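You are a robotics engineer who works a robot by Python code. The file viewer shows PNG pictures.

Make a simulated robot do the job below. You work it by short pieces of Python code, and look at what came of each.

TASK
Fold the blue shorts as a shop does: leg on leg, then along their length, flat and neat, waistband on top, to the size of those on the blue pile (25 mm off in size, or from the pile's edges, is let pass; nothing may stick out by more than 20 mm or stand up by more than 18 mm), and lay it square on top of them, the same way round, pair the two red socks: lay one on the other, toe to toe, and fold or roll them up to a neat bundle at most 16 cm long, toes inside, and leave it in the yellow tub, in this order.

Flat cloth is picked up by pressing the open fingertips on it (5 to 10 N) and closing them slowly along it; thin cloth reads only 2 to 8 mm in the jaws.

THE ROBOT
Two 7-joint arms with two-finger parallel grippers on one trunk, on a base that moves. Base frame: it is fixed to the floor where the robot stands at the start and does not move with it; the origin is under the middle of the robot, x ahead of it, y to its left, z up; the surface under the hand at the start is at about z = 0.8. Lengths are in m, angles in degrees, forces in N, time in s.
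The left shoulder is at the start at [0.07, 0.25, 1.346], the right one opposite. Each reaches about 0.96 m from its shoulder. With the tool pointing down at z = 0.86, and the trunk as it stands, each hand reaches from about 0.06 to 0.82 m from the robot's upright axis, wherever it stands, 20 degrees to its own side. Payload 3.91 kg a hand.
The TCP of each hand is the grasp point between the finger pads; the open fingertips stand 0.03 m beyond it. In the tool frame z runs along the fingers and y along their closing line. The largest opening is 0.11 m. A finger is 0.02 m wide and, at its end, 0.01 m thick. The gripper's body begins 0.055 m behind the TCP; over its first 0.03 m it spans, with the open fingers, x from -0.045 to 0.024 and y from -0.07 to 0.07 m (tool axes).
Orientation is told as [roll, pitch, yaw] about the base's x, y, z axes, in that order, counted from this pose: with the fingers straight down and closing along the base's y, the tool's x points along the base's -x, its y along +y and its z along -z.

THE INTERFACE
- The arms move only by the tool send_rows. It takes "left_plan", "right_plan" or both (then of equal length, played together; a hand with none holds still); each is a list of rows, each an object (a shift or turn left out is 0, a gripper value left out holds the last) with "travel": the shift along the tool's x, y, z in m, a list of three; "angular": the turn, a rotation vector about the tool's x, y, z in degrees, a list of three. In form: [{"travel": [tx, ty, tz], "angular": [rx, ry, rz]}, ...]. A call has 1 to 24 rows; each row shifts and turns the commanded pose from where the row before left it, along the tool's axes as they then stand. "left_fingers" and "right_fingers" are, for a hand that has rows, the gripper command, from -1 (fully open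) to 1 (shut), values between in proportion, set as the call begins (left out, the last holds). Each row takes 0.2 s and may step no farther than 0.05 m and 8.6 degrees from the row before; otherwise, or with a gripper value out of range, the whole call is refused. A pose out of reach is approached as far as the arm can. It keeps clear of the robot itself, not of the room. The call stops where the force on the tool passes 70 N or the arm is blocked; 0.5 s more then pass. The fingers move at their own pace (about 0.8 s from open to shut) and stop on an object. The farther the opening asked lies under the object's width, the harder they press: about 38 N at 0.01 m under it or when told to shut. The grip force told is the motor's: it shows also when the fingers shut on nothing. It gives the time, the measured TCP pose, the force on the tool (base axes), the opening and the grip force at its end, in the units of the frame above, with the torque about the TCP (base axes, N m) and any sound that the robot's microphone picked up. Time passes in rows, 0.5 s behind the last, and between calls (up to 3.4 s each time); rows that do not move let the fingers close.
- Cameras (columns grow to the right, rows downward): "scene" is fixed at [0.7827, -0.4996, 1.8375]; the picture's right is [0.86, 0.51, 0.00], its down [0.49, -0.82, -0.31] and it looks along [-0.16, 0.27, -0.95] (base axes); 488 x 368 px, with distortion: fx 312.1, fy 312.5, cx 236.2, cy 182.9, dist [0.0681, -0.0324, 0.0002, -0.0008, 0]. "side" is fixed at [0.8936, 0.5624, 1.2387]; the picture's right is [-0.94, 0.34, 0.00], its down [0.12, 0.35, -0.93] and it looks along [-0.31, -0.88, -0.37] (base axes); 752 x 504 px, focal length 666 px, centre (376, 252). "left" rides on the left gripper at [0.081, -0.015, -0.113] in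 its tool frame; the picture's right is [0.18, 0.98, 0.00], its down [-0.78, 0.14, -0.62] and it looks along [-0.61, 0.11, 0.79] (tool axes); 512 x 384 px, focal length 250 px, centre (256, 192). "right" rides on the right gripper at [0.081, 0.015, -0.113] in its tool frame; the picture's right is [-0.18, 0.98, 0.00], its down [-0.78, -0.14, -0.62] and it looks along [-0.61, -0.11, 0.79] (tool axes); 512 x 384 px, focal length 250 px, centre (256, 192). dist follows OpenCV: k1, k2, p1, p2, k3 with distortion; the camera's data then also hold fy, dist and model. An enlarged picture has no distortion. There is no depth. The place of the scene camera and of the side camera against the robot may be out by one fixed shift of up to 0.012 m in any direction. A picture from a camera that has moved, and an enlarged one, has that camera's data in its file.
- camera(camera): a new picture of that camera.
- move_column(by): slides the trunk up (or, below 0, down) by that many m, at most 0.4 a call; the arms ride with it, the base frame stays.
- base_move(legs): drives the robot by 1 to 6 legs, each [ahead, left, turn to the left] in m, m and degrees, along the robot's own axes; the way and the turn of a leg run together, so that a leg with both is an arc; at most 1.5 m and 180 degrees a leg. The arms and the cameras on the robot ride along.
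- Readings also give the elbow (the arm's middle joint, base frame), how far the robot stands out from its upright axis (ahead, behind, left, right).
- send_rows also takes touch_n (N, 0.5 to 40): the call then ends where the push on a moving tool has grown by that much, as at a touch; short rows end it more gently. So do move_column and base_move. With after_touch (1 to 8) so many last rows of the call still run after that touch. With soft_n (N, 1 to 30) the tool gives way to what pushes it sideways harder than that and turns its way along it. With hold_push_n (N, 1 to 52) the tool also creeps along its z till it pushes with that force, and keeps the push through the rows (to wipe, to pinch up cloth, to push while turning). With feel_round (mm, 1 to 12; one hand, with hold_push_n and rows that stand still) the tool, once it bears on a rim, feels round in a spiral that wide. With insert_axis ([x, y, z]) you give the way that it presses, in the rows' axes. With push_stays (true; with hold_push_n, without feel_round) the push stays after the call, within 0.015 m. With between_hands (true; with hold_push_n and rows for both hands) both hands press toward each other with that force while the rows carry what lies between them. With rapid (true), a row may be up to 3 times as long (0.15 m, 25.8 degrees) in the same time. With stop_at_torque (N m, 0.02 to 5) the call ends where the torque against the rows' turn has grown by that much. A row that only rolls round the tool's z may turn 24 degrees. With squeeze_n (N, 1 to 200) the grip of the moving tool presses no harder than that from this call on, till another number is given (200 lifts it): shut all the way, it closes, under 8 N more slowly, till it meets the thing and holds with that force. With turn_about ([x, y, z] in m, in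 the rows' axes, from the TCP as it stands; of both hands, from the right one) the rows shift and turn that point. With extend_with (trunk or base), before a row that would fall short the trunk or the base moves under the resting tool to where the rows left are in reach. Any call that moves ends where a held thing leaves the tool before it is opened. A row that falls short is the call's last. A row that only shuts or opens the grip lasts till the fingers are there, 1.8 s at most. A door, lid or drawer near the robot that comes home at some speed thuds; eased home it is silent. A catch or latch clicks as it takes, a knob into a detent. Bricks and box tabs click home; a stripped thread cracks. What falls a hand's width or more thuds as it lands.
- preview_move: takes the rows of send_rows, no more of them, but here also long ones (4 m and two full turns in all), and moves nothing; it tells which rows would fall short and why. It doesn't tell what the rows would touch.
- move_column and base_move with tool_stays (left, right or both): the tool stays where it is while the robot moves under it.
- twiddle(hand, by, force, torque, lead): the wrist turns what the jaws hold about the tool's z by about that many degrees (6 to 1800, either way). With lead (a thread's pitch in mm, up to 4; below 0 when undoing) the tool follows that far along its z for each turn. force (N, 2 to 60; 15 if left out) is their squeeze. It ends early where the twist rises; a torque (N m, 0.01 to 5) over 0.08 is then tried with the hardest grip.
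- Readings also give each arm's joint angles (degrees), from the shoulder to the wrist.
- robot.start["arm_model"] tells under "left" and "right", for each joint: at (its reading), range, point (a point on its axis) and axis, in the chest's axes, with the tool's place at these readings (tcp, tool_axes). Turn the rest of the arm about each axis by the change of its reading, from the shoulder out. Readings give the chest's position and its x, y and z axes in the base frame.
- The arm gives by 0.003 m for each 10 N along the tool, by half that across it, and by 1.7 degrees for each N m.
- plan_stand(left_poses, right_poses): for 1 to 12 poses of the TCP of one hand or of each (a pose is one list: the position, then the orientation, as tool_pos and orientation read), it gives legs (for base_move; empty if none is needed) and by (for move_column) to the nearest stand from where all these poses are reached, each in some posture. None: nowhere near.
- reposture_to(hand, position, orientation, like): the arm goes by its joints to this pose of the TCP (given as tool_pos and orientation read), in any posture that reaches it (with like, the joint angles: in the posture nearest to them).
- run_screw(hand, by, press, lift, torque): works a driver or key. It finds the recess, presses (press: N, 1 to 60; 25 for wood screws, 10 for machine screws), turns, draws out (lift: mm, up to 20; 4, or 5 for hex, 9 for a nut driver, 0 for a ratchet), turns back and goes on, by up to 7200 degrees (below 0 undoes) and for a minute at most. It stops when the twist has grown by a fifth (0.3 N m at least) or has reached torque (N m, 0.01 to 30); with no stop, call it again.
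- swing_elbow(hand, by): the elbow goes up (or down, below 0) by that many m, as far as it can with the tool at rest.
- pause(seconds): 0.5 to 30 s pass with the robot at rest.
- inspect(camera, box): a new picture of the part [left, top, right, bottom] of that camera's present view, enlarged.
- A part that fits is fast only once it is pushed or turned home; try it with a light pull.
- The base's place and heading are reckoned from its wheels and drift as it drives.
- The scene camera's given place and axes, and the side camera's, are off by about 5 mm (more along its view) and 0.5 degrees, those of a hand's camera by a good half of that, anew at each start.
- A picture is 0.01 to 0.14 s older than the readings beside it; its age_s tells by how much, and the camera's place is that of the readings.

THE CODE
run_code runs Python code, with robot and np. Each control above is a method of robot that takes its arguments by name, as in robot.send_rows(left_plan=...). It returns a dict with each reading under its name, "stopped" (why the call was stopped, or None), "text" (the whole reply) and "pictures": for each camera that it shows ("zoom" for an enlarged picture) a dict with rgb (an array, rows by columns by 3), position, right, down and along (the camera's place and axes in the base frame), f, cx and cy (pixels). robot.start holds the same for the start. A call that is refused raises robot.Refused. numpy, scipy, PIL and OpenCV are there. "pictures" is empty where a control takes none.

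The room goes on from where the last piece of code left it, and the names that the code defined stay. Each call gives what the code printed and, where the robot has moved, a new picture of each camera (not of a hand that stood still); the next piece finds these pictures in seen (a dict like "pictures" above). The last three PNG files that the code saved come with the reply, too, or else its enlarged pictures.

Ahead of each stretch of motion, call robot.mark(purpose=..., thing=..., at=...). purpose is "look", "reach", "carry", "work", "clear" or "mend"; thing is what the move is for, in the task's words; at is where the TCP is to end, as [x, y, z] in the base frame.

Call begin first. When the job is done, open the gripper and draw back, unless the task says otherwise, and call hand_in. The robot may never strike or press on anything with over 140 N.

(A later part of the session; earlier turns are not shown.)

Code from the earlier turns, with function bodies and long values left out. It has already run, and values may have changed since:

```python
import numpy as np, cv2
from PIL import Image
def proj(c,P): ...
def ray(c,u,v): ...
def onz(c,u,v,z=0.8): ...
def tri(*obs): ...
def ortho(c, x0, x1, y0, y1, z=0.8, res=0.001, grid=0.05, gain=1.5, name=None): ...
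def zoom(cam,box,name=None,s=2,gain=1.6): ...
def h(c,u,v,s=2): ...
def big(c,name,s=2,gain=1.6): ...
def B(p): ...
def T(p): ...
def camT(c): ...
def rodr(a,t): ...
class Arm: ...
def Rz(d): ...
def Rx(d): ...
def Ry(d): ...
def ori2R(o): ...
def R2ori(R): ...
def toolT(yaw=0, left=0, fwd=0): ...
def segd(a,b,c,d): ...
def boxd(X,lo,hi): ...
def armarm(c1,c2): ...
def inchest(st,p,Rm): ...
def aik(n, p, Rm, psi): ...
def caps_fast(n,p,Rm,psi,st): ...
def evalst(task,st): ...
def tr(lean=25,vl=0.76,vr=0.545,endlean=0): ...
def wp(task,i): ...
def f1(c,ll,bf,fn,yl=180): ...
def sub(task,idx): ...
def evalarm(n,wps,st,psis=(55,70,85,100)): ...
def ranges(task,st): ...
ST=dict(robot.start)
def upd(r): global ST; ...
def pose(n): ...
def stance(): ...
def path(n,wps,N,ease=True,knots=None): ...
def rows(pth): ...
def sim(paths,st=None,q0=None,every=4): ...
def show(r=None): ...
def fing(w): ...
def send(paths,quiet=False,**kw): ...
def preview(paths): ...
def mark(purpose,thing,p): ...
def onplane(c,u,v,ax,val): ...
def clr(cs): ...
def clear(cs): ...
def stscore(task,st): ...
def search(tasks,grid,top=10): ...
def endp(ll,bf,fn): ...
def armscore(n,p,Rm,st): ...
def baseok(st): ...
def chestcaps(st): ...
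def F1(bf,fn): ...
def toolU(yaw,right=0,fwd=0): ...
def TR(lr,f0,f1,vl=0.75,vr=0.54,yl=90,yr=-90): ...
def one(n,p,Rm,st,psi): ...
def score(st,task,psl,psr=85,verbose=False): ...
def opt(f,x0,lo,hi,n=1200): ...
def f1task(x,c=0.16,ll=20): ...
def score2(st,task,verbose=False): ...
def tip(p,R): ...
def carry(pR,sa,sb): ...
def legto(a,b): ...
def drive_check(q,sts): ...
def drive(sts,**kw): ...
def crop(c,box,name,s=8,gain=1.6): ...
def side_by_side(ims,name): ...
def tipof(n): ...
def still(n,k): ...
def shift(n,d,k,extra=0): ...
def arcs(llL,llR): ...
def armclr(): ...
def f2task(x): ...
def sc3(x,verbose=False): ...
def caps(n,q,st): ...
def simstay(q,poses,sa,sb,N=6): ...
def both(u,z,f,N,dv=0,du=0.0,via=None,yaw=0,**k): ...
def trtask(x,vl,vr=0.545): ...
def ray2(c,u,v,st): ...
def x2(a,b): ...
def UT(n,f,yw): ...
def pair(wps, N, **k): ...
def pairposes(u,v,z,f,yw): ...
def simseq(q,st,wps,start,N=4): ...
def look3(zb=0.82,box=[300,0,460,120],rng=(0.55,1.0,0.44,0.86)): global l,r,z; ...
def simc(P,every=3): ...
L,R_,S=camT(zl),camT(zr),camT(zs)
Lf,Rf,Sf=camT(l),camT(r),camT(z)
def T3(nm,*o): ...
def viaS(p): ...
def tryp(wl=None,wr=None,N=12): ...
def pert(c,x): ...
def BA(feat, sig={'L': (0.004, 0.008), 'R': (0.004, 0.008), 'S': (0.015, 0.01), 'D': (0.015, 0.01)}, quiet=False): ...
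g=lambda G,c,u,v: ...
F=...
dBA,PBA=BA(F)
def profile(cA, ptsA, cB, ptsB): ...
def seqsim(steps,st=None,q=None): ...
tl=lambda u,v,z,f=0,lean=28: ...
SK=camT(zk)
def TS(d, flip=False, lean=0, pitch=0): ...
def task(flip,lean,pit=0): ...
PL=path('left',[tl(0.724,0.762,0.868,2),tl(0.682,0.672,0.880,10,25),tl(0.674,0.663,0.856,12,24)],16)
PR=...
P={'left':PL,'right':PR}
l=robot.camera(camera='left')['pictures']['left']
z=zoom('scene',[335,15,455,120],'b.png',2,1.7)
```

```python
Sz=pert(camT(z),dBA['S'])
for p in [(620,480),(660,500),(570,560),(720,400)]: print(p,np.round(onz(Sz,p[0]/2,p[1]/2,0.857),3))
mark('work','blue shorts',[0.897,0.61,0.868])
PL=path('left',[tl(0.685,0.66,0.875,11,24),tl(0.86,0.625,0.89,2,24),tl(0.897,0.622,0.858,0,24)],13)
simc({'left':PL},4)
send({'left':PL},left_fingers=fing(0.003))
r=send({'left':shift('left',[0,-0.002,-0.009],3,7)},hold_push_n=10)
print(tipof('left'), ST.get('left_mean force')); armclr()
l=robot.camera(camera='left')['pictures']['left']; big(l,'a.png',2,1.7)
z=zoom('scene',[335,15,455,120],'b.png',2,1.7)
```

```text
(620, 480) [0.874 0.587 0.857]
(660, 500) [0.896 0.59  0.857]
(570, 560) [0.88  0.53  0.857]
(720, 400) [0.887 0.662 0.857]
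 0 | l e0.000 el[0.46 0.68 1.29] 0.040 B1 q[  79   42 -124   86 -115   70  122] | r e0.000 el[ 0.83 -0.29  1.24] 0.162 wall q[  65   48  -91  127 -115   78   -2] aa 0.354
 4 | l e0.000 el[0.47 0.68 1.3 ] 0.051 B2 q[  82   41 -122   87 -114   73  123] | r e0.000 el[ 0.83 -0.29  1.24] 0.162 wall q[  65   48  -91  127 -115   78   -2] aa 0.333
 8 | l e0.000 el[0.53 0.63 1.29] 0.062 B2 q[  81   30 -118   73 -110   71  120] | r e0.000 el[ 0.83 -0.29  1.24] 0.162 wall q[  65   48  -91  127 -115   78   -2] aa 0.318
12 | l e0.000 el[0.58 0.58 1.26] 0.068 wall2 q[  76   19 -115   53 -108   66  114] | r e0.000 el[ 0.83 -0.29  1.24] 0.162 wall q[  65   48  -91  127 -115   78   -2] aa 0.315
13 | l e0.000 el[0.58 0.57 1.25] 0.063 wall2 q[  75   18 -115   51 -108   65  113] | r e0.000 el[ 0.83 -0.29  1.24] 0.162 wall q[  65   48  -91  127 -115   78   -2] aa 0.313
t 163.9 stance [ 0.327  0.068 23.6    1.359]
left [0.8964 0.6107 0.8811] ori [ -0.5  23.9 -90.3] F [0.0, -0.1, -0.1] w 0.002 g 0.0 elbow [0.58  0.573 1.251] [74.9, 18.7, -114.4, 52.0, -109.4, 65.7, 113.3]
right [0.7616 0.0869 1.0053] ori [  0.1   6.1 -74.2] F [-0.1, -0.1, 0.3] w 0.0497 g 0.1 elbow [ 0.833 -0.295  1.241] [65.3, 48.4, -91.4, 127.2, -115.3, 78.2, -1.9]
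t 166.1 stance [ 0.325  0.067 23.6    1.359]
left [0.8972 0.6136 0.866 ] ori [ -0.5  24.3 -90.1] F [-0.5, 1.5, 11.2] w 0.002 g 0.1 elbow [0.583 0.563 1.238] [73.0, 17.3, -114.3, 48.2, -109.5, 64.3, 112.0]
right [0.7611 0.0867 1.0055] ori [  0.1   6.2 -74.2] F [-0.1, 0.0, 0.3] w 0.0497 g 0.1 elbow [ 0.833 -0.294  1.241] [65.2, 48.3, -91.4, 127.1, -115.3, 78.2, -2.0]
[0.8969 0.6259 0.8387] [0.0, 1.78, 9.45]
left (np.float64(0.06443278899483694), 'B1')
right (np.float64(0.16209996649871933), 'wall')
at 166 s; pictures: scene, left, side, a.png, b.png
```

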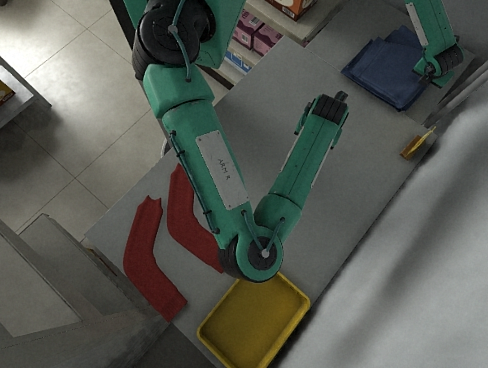

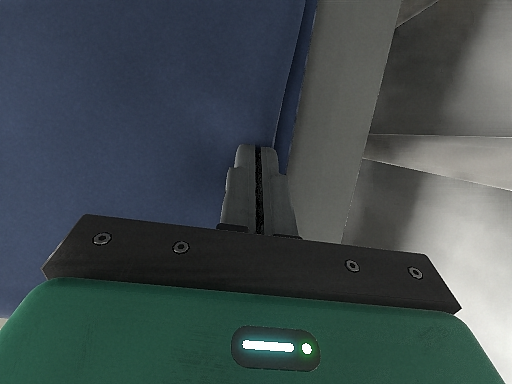

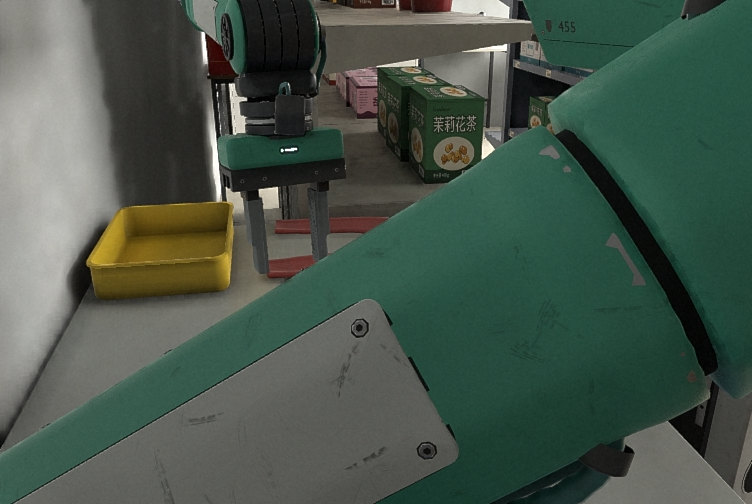

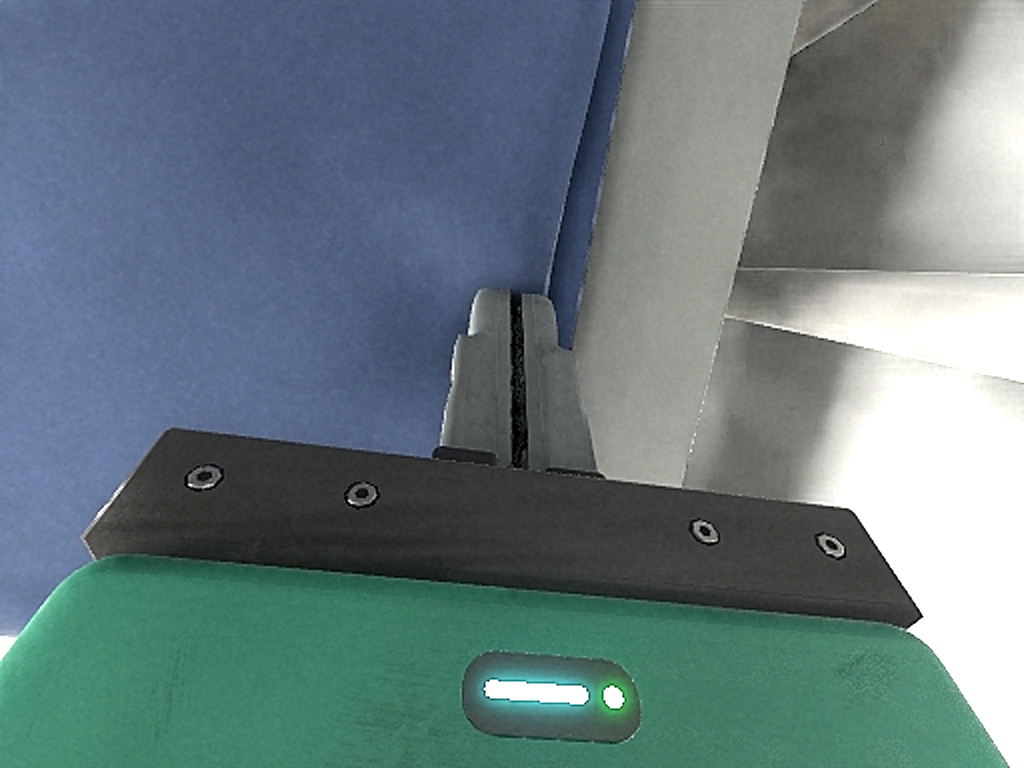

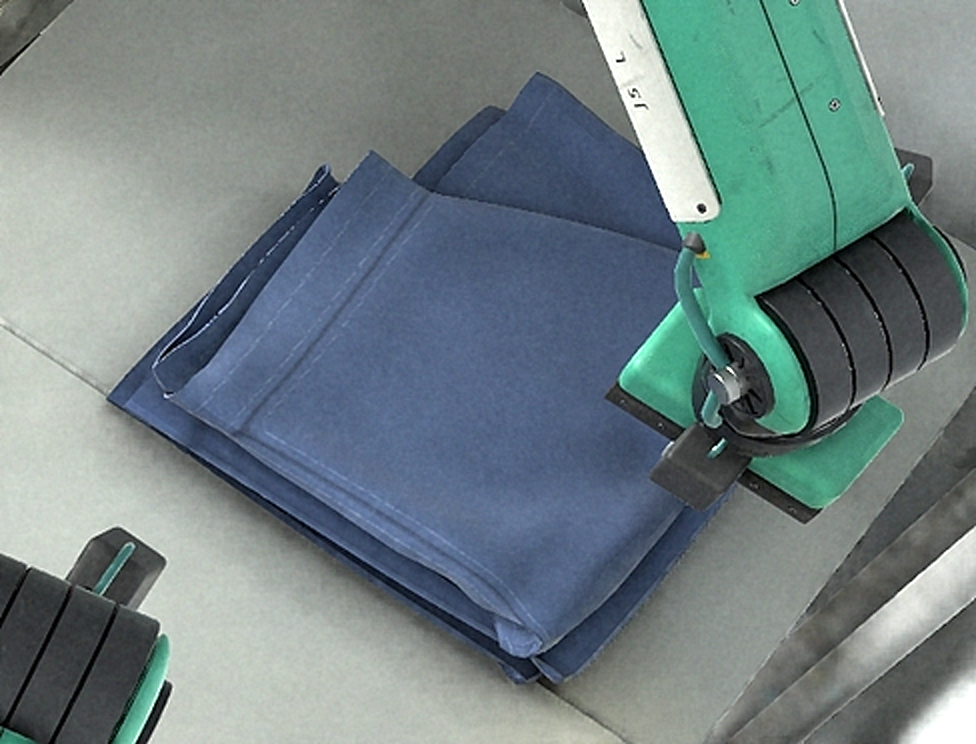

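```python
mark('clear','blue shorts',[0.79,0.58,0.985])
PL=path('left',[tl(0.89,0.618,0.872,0,24),tl(0.79,0.59,0.955,0,20)],9)
q=simc({'left':PL},3)
send({'left':PL},left_fingers=fing(0.05)); armclr()
l=robot.camera(camera='left')['pictures']['left']; big(l,'a.png',2,1.7)
z=zoom('scene',[335,15,455,120],'b.png',2,1.7)
```

```text
0 | l e0.000 el[0.58 0.56 1.23] 0.062 wall2 q[  72   16 -114   46 -109   64  111] | r e0.000 el[ 0.83 -0.29  1.24] 0.162 wall q[  65   48  -91  127 -115   78   -2] aa 0.311
 3 | l e0.000 el[0.57 0.59 1.27] 0.075 wall2 q[  78   21 -114   59 -110   68  116] | r e0.000 el[ 0.83 -0.29  1.24] 0.162 wall q[  65   48  -91  127 -115   78   -2] aa 0.313
 6 | l e0.000 el[0.53 0.63 1.31] 0.051 B2 q[  83   30 -114   76 -110   72  122] | r e0.000 el[ 0.83 -0.29  1.24] 0.162 wall q[  65   48  -91  127 -115   78   -2] aa 0.297
 9 | l e0.000 el[0.5  0.66 1.33] 0.038 B2 q[  86   37 -115   90 -111   74  127] | r e0.000 el[ 0.83 -0.29  1.24] 0.162 wall q[  65   48  -91  127 -115   78   -2] aa 0.285
t 168.6 stance [ 0.326  0.069 23.6    1.36 ]
left [0.7879 0.5815 0.978 ] ori [  0.3  19.9 -90.1] F [0.3, 0.1, -0.1] w 0.0497 g 0.0 elbow [0.491 0.666 1.33 ] [86.0, 38.0, -114.9, 90.7, -112.0, 73.7, 127.5]
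right [0.7614 0.0877 1.0054] ori [  0.1   6.1 -74.2] F [0.2, 0.0, 0.3] w 0.0497 g 0.0 elbow [ 0.832 -0.295  1.242] [65.1, 48.3, -91.5, 127.0, -115.5, 78.0, -2.0]
left (np.float64(0.037064084244678386), 'B2')
right (np.float64(0.1617516331532713), 'wall')
at 169 s; pictures: scene, left, side, a.png, b.png
```

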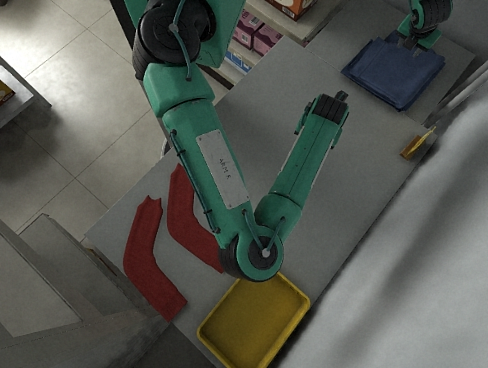

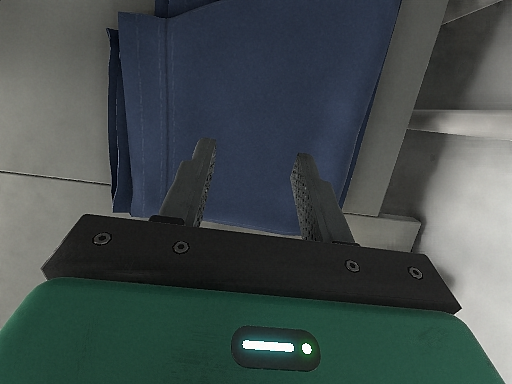

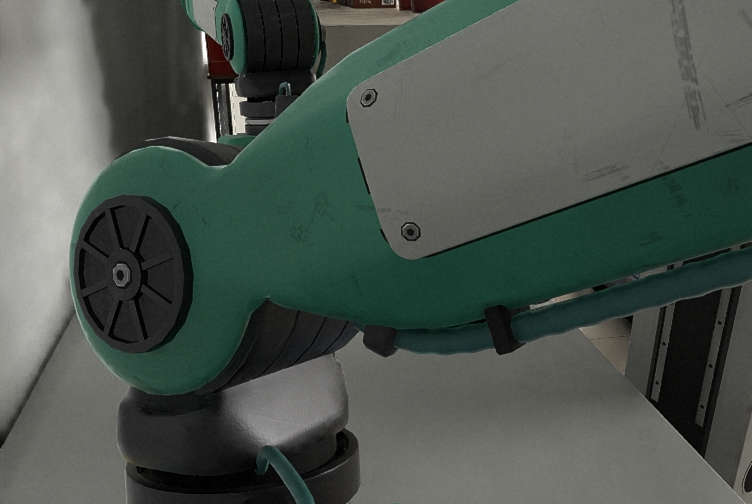

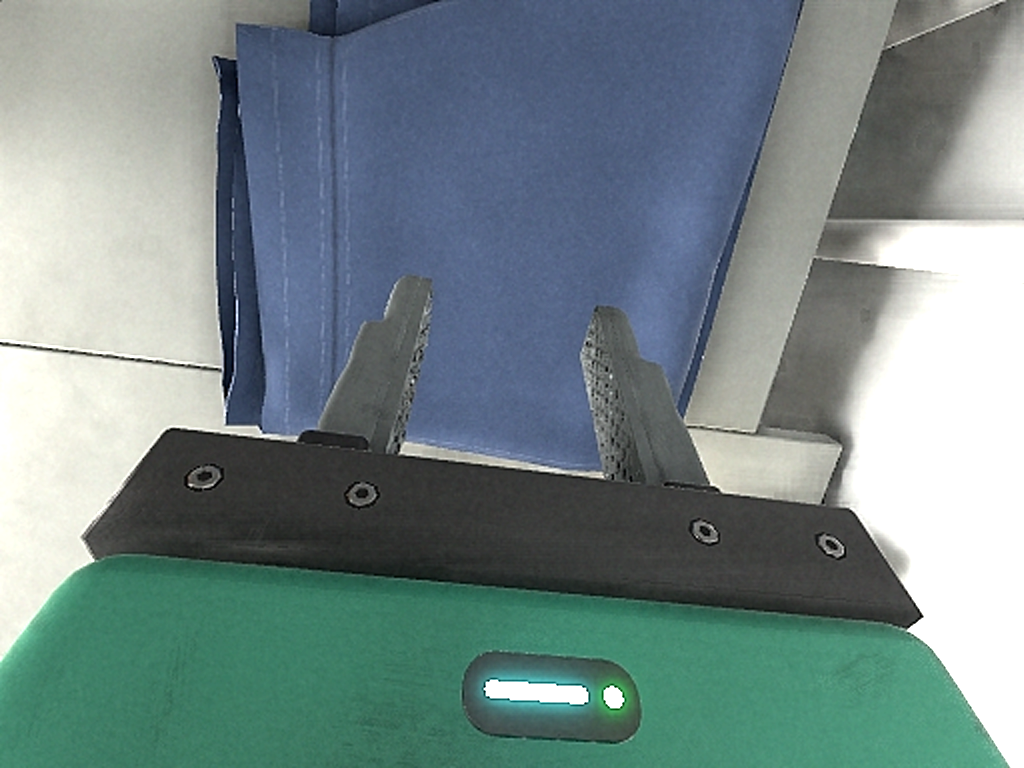

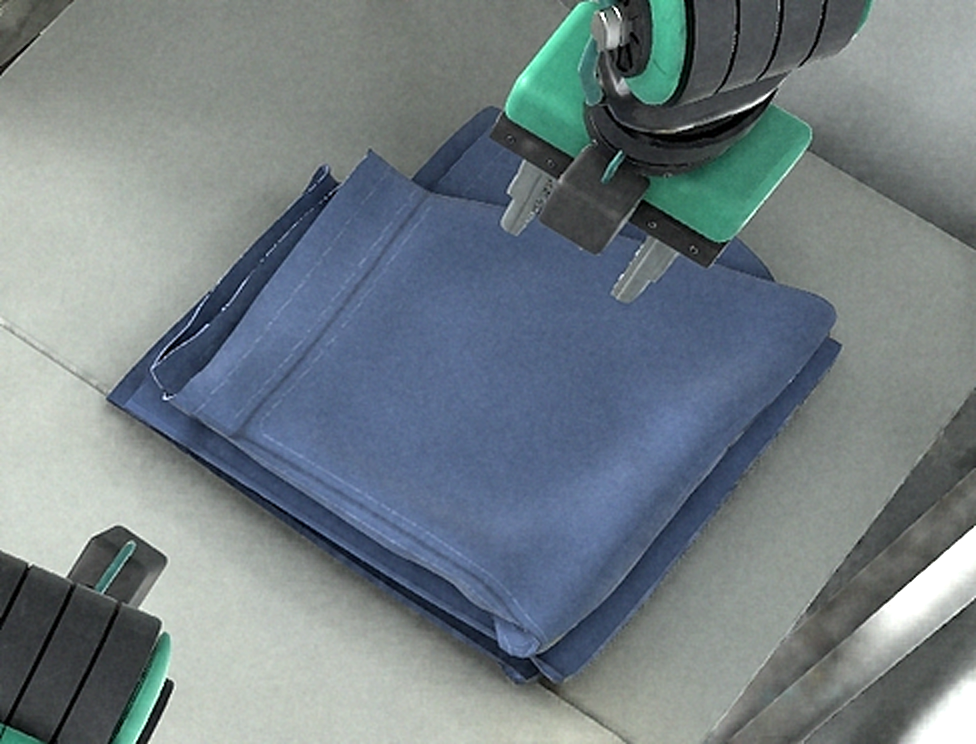

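```python
Lq=camT(l); Sq=camT(z)
zl4=zoom('left',[90,0,200,82],'a.png',2,2.0)
z1=zoom('scene',[380,80,420,115],'b.png',2,2.0)
F2=dict((k,F[k]) for k in ['tab far-left','tab near-right','pile far-left','pile far-right','waist top','waist low','seam left','waist right'])
F2.update({'N waist top':([g('L2',Lq,236,24),g('S',Sq,370,149)],None),
'N waist low':([g('L2',Lq,213,57),g('S',Sq,325,165)],None),
'N seam':([g('L2',Lq,333,37),g('S',Sq,430,193)],None),
'N waist right':([g('L2',Lq,263,433),g('S',Sq,167,399)],None),
'pile near-right':([g('L2',Lq,226,424),g('R',R_,397,728),g('S',Sq,107,399)],None),
'side table far-right':([g('L2',Lq,757,431),g('R',Rf,886,283)],0.80)})
d2,P2=BA(F2)
Sp=pert(Sq,d2['S'])
# hem corner: scene ray against the plan position seen while it was pressed
for zz in (0.83,0.84,0.85,0.86): print(zz,np.round(onz(Sp,539/2,72/2,zz),3))
ortho(pert(Lq,d2['L2']),0.60,0.96,0.45,0.75,0.84,0.0005,0.05,1.7,'c.png');
```

```text
L [ 0.0006 -0.0014  0.0016] [ 0.09 -0.31 -0.05]
L2 [0.0003 0.0019 0.0006] [ 0.14 -0.52 -1.02]
R [-0.0008 -0.001  -0.0004] [0.08 0.64 0.29]
S [-0.0019  0.0088 -0.0017] [-0.48 -0.16  0.8 ]
tab far-left       [0.9853 0.8959 0.7999] [0.0004, 0.0003]
tab near-right     [0.4662 0.5029 0.8001] [0.0005, 0.0006]
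pile far-left      [0.917  0.7611 0.8293] [0.0002, 0.0002]
pile far-right     [0.9156 0.4928 0.8265] [0.0004, 0.0004]
waist top          [0.6599 0.676  0.8551] [0.0002, 0.0001, 0.0003]
waist low          [0.6445 0.6656 0.8391] [0.0006, 0.0004, 0.0002]
seam left          [0.6987 0.6798 0.8478] [0.0004, 0.0006, 0.0003]
waist right        [0.6689 0.4843 0.8402] [0.0005, 0.0005]
N waist top        [0.6601 0.6861 0.8461] [0.0002, 0.0002]
N waist low        [0.6449 0.6739 0.8339] [0.0002, 0.0002]
N seam             [0.6995 0.6898 0.8394] [0.0002, 0.0002]
N waist right      [0.6686 0.4882 0.8397] [0.0003, 0.0002]
pile near-right    [0.6406 0.4841 0.8226] [0.0007, 0.0033, 0.0021]
side table far-right [0.988  0.5078 0.7998] [0.0005, 0.0005]
0.83 [0.698 0.809 0.83 ]
0.84 [0.699 0.798 0.84 ]
0.85 [0.701 0.786 0.85 ]
0.86 [0.703 0.775 0.86 ]
at 169 s; pictures: a.png, b.png, c.png
```

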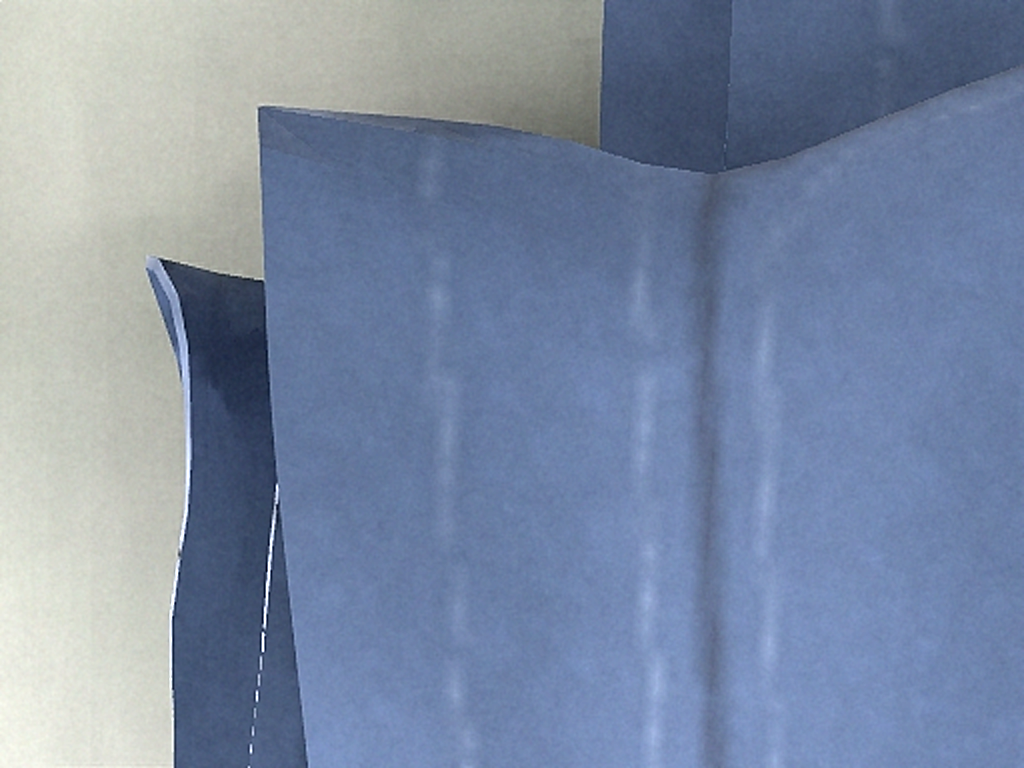

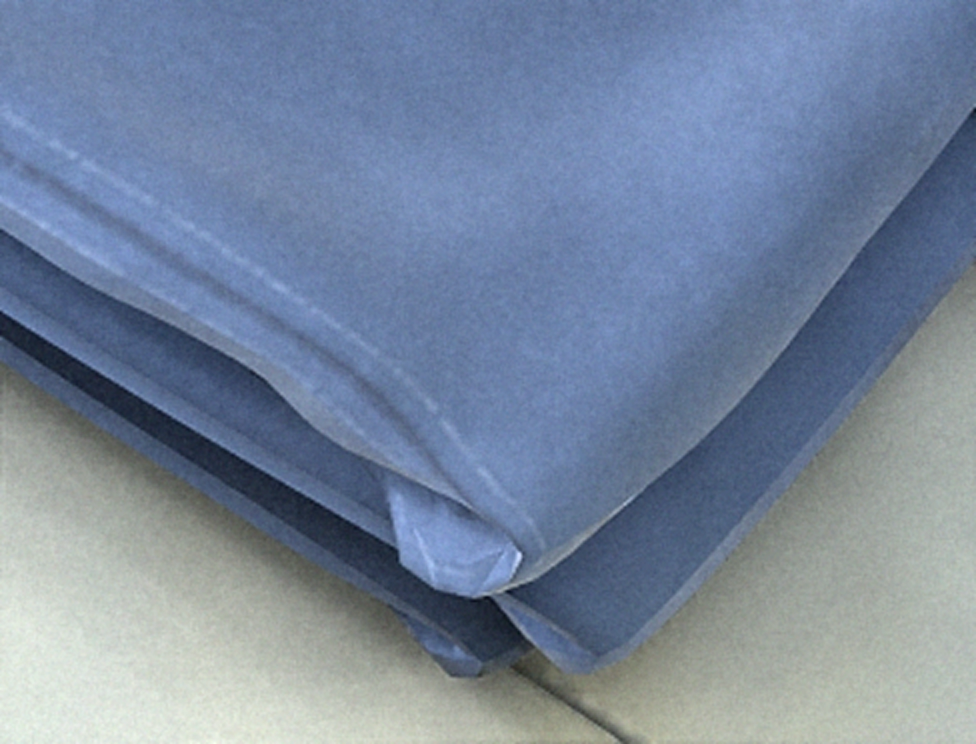

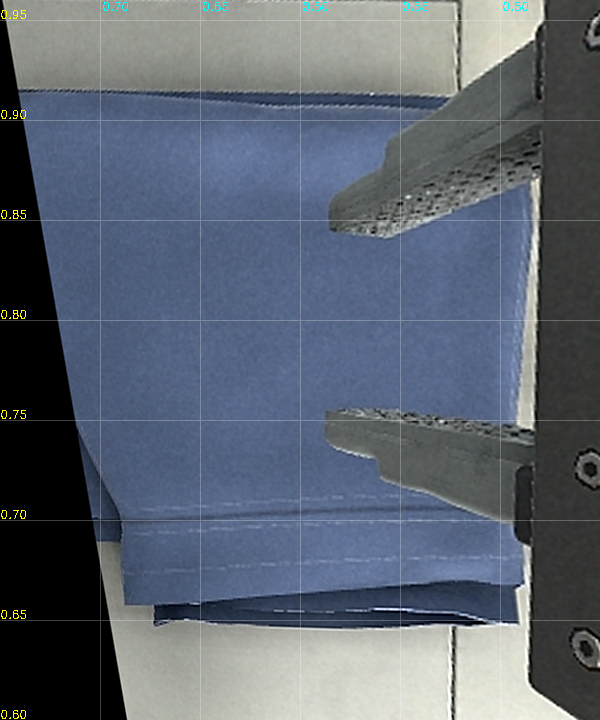

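```python
from scipy.ndimage import gaussian_filter as gf
def avg(cam,box,n=5):
    zs=[robot.inspect(camera=cam,box=box)['pictures']['zoom'] for i in range(n)]
    c=dict(zs[0]); c['rgb']=np.mean([q['rgb'].astype(np.float32) for q in zs],0).astype(np.float32); return c
As=avg('scene',[378,50,444,100]); Al=avg('left',[210,0,420,200])
As=pert(camT(As),d2['S']); Al=pert(camT(Al),d2['L2'])
def orth(c,z,rng,res=0.0007):
    xs=np.arange(rng[1],rng[0],-res); ys=np.arange(rng[3],rng[2],-res); X,Y=np.meshgrid(xs,ys,indexing='ij')
    uv=proj(c,np.stack([X,Y,np.full_like(X,z)],-1)).astype(np.float32)
    im=cv2.remap(np.log(c['rgb'].mean(2)+1).astype(np.float32),uv[...,0]-.5,uv[...,1]-.5,cv2.INTER_LINEAR,borderMode=cv2.BORDER_REPLICATE)
    b=gf(im,1.2)-gf(im,5); return np.clip(b,-0.02,0.02),xs,ys
rg=(0.76,0.905,0.52,0.70); zs_=np.arange(0.825,0.876,0.001); C=[]
for zz in zs_:
    a,xs,ys=orth(As,zz,rg); b,_,_=orth(Al,zz,rg); s=14
    C.append(gf(a*b,s)/np.sqrt(gf(a*a,s)*gf(b*b,s)))
C=np.array(C); Hh=zs_[C.argmax(0)]; Q=C.max(0)
print('      ',np.round(ys[10::28],2))
for i in range(8,len(xs),18): print('%.3f'%xs[i],' '.join('%.3f(%.1f)'%(Hh[i,j],Q[i,j]) for j in range(10,len(ys),28)))
a,_,_=orth(As,0.848,rg); b,_,_=orth(Al,0.848,rg)
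Image.fromarray((np.hstack([a,b])*6000+128).clip(0,255).astype(np.uint8)).resize((1032,416)).save('a.png')
```

```text
[0.69 0.67 0.65 0.63 0.61 0.59 0.58 0.56 0.54]
0.899 0.855(0.6) 0.852(0.4) 0.851(0.6) 0.850(0.6) 0.849(0.7) 0.847(0.8) 0.847(0.8) 0.870(0.4) 0.841(0.4)
0.887 0.853(0.3) 0.855(0.3) 0.851(0.4) 0.851(0.5) 0.849(0.5) 0.849(0.6) 0.847(0.6) 0.873(0.3) 0.832(0.2)
0.874 0.865(0.2) 0.859(0.3) 0.855(0.3) 0.856(0.4) 0.848(0.3) 0.851(0.5) 0.853(0.4) 0.876(0.2) 0.833(0.2)
0.862 0.841(0.2) 0.863(0.2) 0.854(0.2) 0.873(0.2) 0.847(0.4) 0.847(0.4) 0.876(0.3) 0.876(0.2) 0.864(0.1)
0.849 0.841(0.2) 0.842(0.2) 0.826(0.2) 0.847(0.2) 0.847(0.4) 0.846(0.3) 0.872(0.3) 0.876(0.1) 0.869(0.2)
0.836 0.838(0.3) 0.842(0.1) 0.846(0.1) 0.846(0.3) 0.846(0.4) 0.846(0.4) 0.846(0.2) 0.846(0.3) 0.847(0.2)
0.824 0.838(0.2) 0.876(0.1) 0.846(0.2) 0.846(0.3) 0.846(0.4) 0.846(0.5) 0.846(0.5) 0.846(0.6) 0.847(0.4)
0.811 0.836(0.1) 0.845(0.1) 0.846(0.2) 0.845(0.3) 0.845(0.4) 0.846(0.6) 0.846(0.6) 0.846(0.7) 0.846(0.4)
0.799 0.835(0.2) 0.844(0.1) 0.845(0.2) 0.845(0.4) 0.845(0.4) 0.845(0.5) 0.845(0.6) 0.846(0.7) 0.846(0.4)
0.786 0.844(0.2) 0.844(0.2) 0.844(0.3) 0.844(0.4) 0.845(0.5) 0.845(0.6) 0.845(0.7) 0.845(0.6) 0.846(0.5)
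0.773 0.845(0.3) 0.844(0.2) 0.844(0.4) 0.844(0.5) 0.845(0.5) 0.845(0.6) 0.845(0.6) 0.845(0.7) 0.845(0.5)
0.761 0.845(0.3) 0.843(0.3) 0.843(0.4) 0.844(0.6) 0.844(0.5) 0.844(0.5) 0.845(0.5) 0.845(0.7) 0.845(0.5)
at 169 s; pictures: a.png
```

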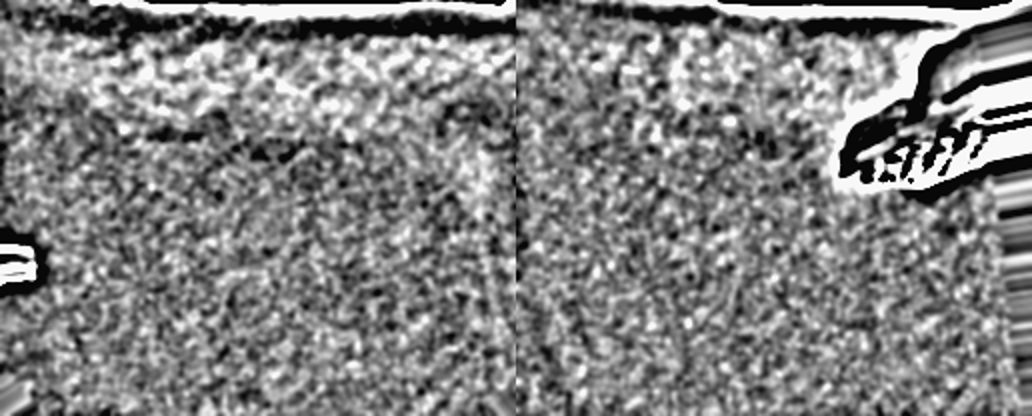

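```python
def rel(pR,sa,sb):
    p,Rm=inchest(sa,*pR); Rs=Rz(sb[2]); return Rs@p+np.array([sb[0],sb[1],sb[3]]),Rs@Rm
s0=stance()
for SF in [(0.26,0.10,-66,s0[3]),(0.26,0.10,-66,1.29)]:
    print(SF,score2(SF,task(True,33),True))
    a=armscore('right',*task(True,33)['right'][1],SF); print(clr(a[3]),np.round(a[3][0][1],2),armarm(a[3][1:],chestcaps(SF)))
SF=(0.26,0.10,-66,s0[3])
pre=rel(tip([0.50,-0.30,1.0],TS(-60)),SF,s0); print(np.round(pre[0],3))
PR=path('right',[pre],8); q=simc({'right':PR},4)
drive_check(q,[s0,(0.225,0.135,-20,s0[3]),SF])
```

```text
0 L 85 [  55.   27.  -85.   56. -118.   32.   10.] 0.048 [ 0.79 -0.07  1.15] R 85 [  60.   14. -103.   84. -118.   69.  -17.] 0.104 aa 0.150
1 L 85 [  62.   44.  -82.   87. -121.   54.   26.] 0.105 [0.87 0.   1.22] R 85 [  70.   18. -101.  109. -113.   81.   -6.] 0.089 aa 0.187
2 L 85 [  43.   47.  -78.   91. -143.   55.   36.] 0.124 [0.85 0.08 1.15] R 85 [  61.    6. -114.   96. -124.   70.   -1.] 0.115 aa 0.149
3 L 85 [  50.   61.  -69.  107. -112.   81.   25.] 0.084 [0.9  0.13 1.23] R 85 [  64.  -16. -102.   40.  -93.   69.  -99.] 0.175 aa 0.048
4 L 85 [  59.   32.  -93.   91. -118.   72.   46.] 0.144 [ 0.82 -0.05  1.18] R 85 [  71.   30.  -96.  114. -112.   83.  -19.] 0.126 aa 0.087
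5 L 85 [  62.   28.  -77.   30. -102.   68. -107.] 0.074 [ 0.8  -0.08  1.19] R 85 [  71.   30.  -96.  114. -112.   83.  -19.] 0.126 aa 0.311
(0.26, 0.1, -66, np.float64(1.3605)) 0.03438369654484702
(np.float64(0.11694111265717923), 'Rshelf') [ 0.11 -0.44  1.23] 0.26260155806619867
0 L 85 [  59.   32.  -84.   68. -120.   38.   17.] 0.048 [ 0.82 -0.05  1.11] R 85 [  65.   16. -100.   92. -115.   75.  -15.] 0.094 aa 0.152
1 L 85 [  69.   46.  -82.   92. -117.   59.   27.] 0.106 [0.88 0.   1.19] R 85 [  76.   19.  -96.  113. -107.   86.   -4.] 0.088 aa 0.187
2 L 85 [  48.   51.  -77.  100. -139.   62.   36.] 0.106 [0.87 0.08 1.12] R 85 [  66.    7. -110.  104. -120.   76.    2.] 0.097 aa 0.149
3 L 85 [  60.   64.  -71.  111. -105.   86.   26.] 0.079 [0.91 0.13 1.2 ] R 85 [ 69. -12. -99.  52. -93.  74. -92.] 0.155 aa 0.048
4 L 85 [  65.   34.  -91.   99. -113.   78.   48.] 0.144 [ 0.83 -0.06  1.14] R 85 [  76.   31.  -92.  118. -104.   88.  -18.] 0.127 aa 0.087
5 L 85 [  66.   35.  -78.   45. -102.   74. -100.] 0.074 [ 0.84 -0.05  1.15] R 85 [  76.   31.  -92.  118. -104.   88.  -18.] 0.127 aa 0.329
(0.26, 0.1, -66, 1.29) 0.03765125140150372
(np.float64(0.10848586475447843), 'Rshelf') [ 0.11 -0.45  1.19] 0.24120981148696097
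[0.728 0.306 1.03 ]
 0 | l e0.000 el[0.49 0.67 1.33] 0.037 B2 q[  86   38 -115   91 -112   74  128] | r e0.000 el[ 0.83 -0.29  1.24] 0.162 wall q[  65   48  -92  126 -115   78   -3] aa 0.287
 4 | l e0.000 el[0.49 0.67 1.33] 0.037 B2 q[  86   38 -115   91 -112   74  128] | r e0.000 el[ 0.86 -0.16  1.23] 0.133 wall q[  68   30  -91  116 -112   85   -2] aa 0.177
 8 | l e0.000 el[0.49 0.67 1.33] 0.037 B2 q[  86   38 -115   91 -112   74  128] | r e0.000 el[ 0.85 -0.04  1.24] 0.140 wall q[  71   12  -91  101 -109   88   -7] aa 0.082
[ 0.33  0.07 23.6   1.36] True [('left', array([0.49, 0.67, 1.33]), np.float64(0.037), 'B2'), ('right', array([ 0.85, -0.04,  1.24]), np.float64(0.14), 'wall')]
[ 0.3   0.09 12.7   1.36] True [('left', array([0.58, 0.64, 1.33]), np.float64(0.038), 'B2'), ('right', array([ 0.8 , -0.12,  1.24]), np.float64(0.196), 'wall')]
[0.28 0.1  1.8  1.36] True [('left', array([0.65, 0.6 , 1.33]), np.float64(0.052), 'B2'), ('right', array([ 0.73, -0.2 ,  1.24]), np.float64(0.254), 'wall')]
[ 0.25  0.12 -9.1   1.36] True [('left', array([0.71, 0.53, 1.33]), np.float64(0.08), 'B2'), ('right', array([ 0.64, -0.26,  1.24]), np.float64(0.25), 'Rshelf')]
[  0.22   0.14 -20.     1.36] True [('left', array([0.76, 0.46, 1.33]), np.float64(0.109), 'wall'), ('right', array([ 0.53, -0.31,  1.24]), np.float64(0.2), 'Rshelf')]
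[  0.22   0.14 -20.     1.36] True [('left', array([0.76, 0.46, 1.33]), np.float64(0.109), 'wall'), ('right', array([ 0.53, -0.31,  1.24]), np.float64(0.2), 'Rshelf')]
[  0.23   0.13 -31.5    1.36] True [('left', array([0.82, 0.33, 1.33]), np.float64(0.1), 'wall'), ('right', array([ 0.45, -0.37,  1.24]), np.float64(0.139), 'Rshelf')]
[  0.24   0.12 -43.     1.36] True [('left', array([0.86, 0.2 , 1.33]), np.float64(0.115), 'wall'), ('right', array([ 0.35, -0.41,  1.24]), np.float64(0.098), 'Rshelf')]
[  0.25   0.11 -54.5    1.36] True [('left', array([0.87, 0.07, 1.33]), np.float64(0.123), 'wall'), ('right', array([ 0.25, -0.43,  1.24]), np.float64(0.078), 'Rshelf')]
[  0.26   0.1  -66.     1.36] True [('left', array([ 0.86, -0.06,  1.33]), np.float64(0.134), 'wall'), ('right', array([ 0.15, -0.43,  1.24]), np.float64(0.098), 'Rshelf')]
at 169 s; pictures: none, as the robot has not moved
```

```python
SF=(0.26,0.09,-66,s0[3])
mark('reach','red socks',[0.49,-0.31,1.01])
pre=rel(tip([0.49,-0.31,0.98],TS(-60)),SF,s0)
send({'right':path('right',[pre],7)})
r=drive([(0.225,0.13,-20),SF[:3]]); armclr()
print(tipof('left'),tipof('right'))
l=robot.camera(camera='left')['pictures']['left']; r=robot.camera(camera='right')['pictures']['right']
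big(l,'a.png',2,1.5); big(r,'b.png',2,1.5)
z=zoom('scene',[335,15,455,120],'c.png',2,1.7)
```

```text
t 170.9 stance [ 0.326  0.07  23.6    1.36 ]
left [0.7881 0.5819 0.9777] ori [  0.2  19.8 -90.2] F [0.1, -0.1, 0.1] w 0.0497 g 0.1 elbow [0.491 0.666 1.33 ] [86.0, 38.0, -114.9, 90.7, -111.9, 73.8, 127.4]
right [0.7268 0.2951 1.0099] ori [ -0.2  -0.1 -60.6] F [0.3, -0.2, 0.1] w 0.0497 g 0.0 elbow [ 0.853 -0.054  1.222] [69.5, 13.3, -91.8, 102.4, -111.0, 88.1, -6.0]
legs [[-0.097, 0.067, -43.6], [0.054, -0.006, -46.0]]
t 175.8 stance [  0.264   0.086 -66.1     1.36 ]
left [ 0.7791 -0.3719  0.9774] ori [   0.1   19.7 -179.7] F [0.1, -0.1, 0.2] w 0.0497 g 0.1 elbow [ 0.861 -0.074  1.33 ] [86.0, 38.0, -114.8, 90.7, -111.8, 73.7, 127.3]
right [ 0.4919 -0.3126  1.0097] ori [  -0.2   -0.1 -150.2] F [-0.1, -0.2, 0.1] w 0.0497 g 0.0 elbow [ 0.144 -0.441  1.222] [69.5, 13.3, -91.8, 102.4, -111.0, 88.1, -6.0]
left (np.float64(0.13063638755784762), 'wall')
right (np.float64(0.0911581493664776), 'Rshelf')
[ 0.7892 -0.3719  0.9492] [ 0.4918 -0.3126  0.9797]
at 176 s; pictures: scene, right, left, side, a.png, b.png, c.png
```

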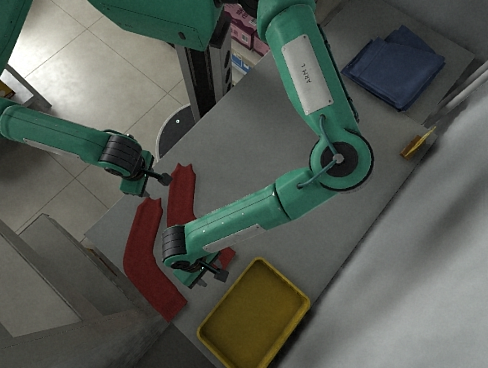

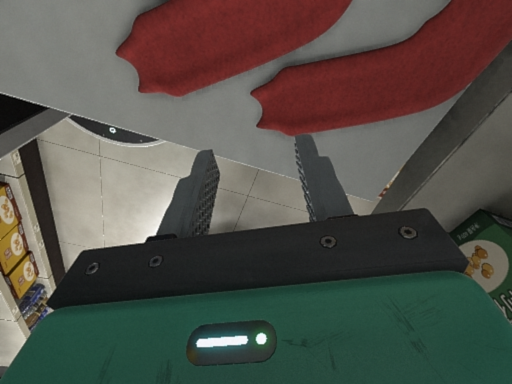

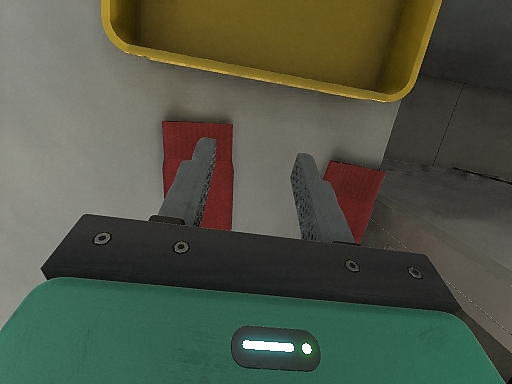

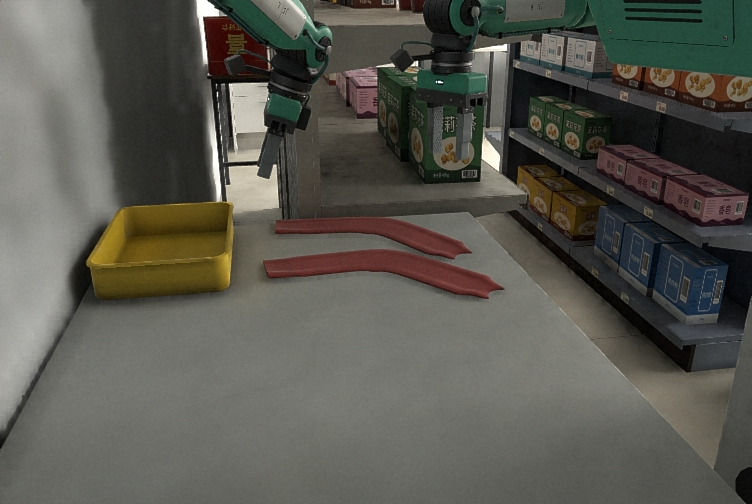

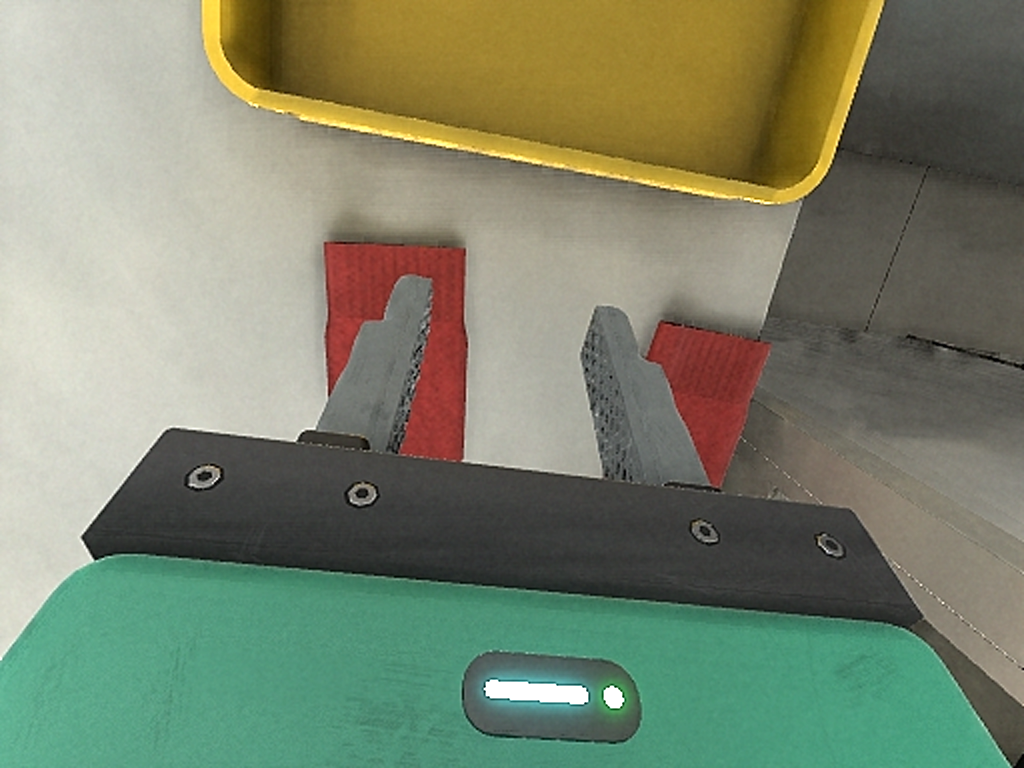

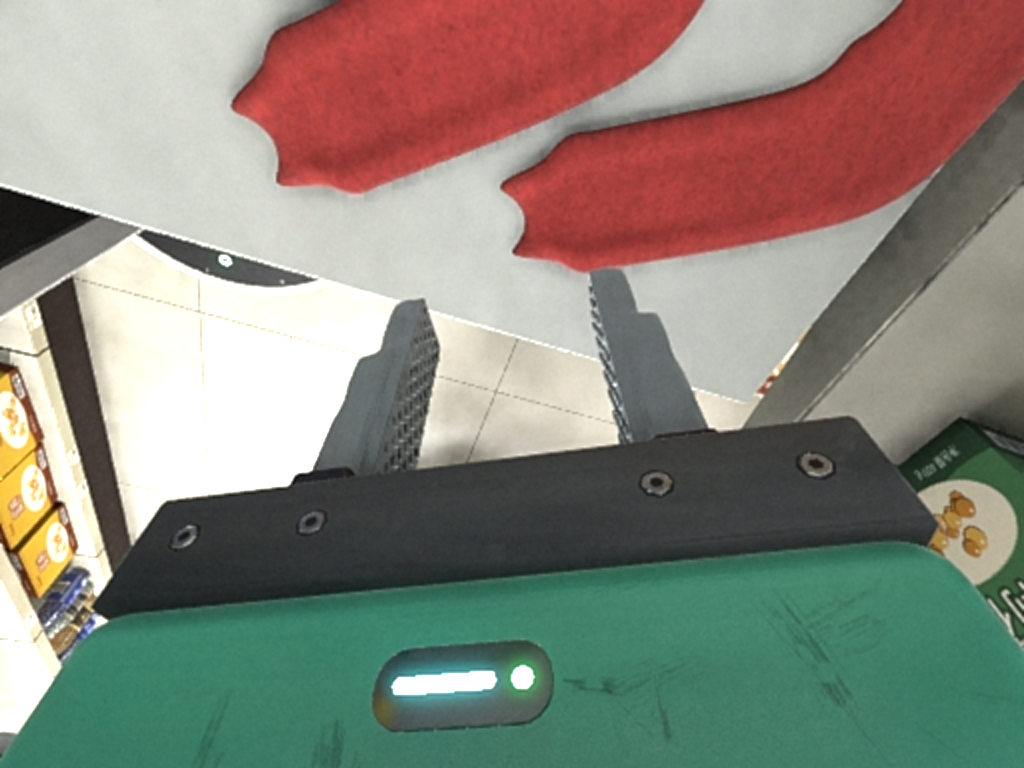

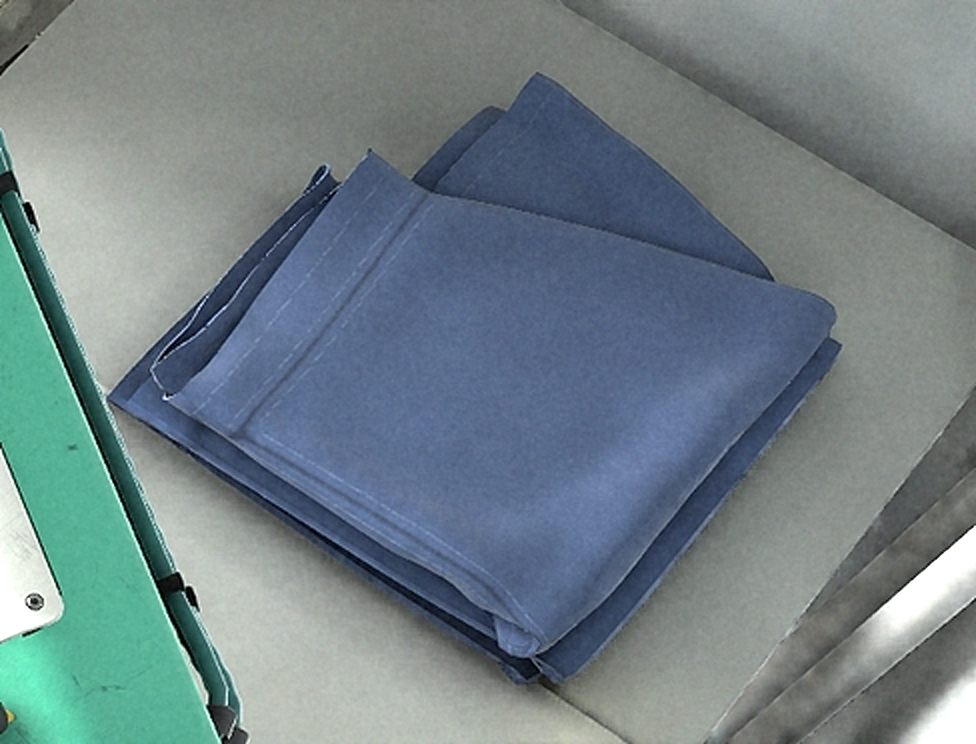

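```python
Lq=camT(l); Rq=camT(r); Sq=SK
zd=zoom('side',[250,180,520,330],'a.png',2,1.5); Dq=camT(zd)
zu=zoom('scene',[60,190,230,350],'b.png',2,2.2)
for nm,c,p,ps in [('c1 left',Lq,(325,242),(738,427)),('c1 right',Lq,(465,249),(681,515)),('c2 left',Lq,(660,321),(538,629)),('c2 right',Lq,(770,343),(459,712)),
 ('t1 in',Rq,(231,106),(551,55)),('t1 out',Rq,(277,183),(500,54)),('t2 in',Rq,(500,187),(426,198)),('t2 out',Rq,(513,254),(373,187)),('table corner',Rq,(751,402),(112,349)),('t2 notch',Rq,(524,222),(398,207)),('t1 notch',Rq,(272,140),(525,68))]:
    print(nm,np.round(onz(c,p[0]/2,p[1]/2,0.805),4),np.round(onz(Sq,ps[0]/2,ps[1]/2,0.805),4))
for p in [(300,118),(740,200)]: print('rim',np.round(onz(Lq,p[0]/2,p[1]/2,0.87),4))
```

```text
c1 left [ 0.7863 -0.2718  0.805 ] [ 0.7871 -0.2805  0.805 ]
c1 right [ 0.7959 -0.3515  0.805 ] [ 0.7968 -0.3584  0.805 ]
c2 left [ 0.7729 -0.4783  0.805 ] [ 0.77  -0.488  0.805]
c2 right [ 0.7705 -0.554   0.805 ] [ 0.7652 -0.5664  0.805 ]
t1 in [ 0.4683 -0.1535  0.805 ] [ 0.4649 -0.1483  0.805 ]
t1 out [ 0.4336 -0.1804  0.805 ] [ 0.4313 -0.1758  0.805 ]
t2 in [ 0.4771 -0.3096  0.805 ] [ 0.4733 -0.3068  0.805 ]
t2 out [ 0.4389 -0.3316  0.805 ] [ 0.4336 -0.3285  0.805 ]
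table corner [ 0.3834 -0.5597  0.805 ] [ 0.3725 -0.5558  0.805 ]
t2 notch [ 0.4617 -0.331   0.805 ] [ 0.4613 -0.3271  0.805 ]
t1 notch [ 0.4578 -0.1761  0.805 ] [ 0.4562 -0.1713  0.805 ]
rim [ 0.8414 -0.277   0.87  ]
rim [ 0.8432 -0.4747  0.87  ]
at 176 s; pictures: a.png, b.png
```

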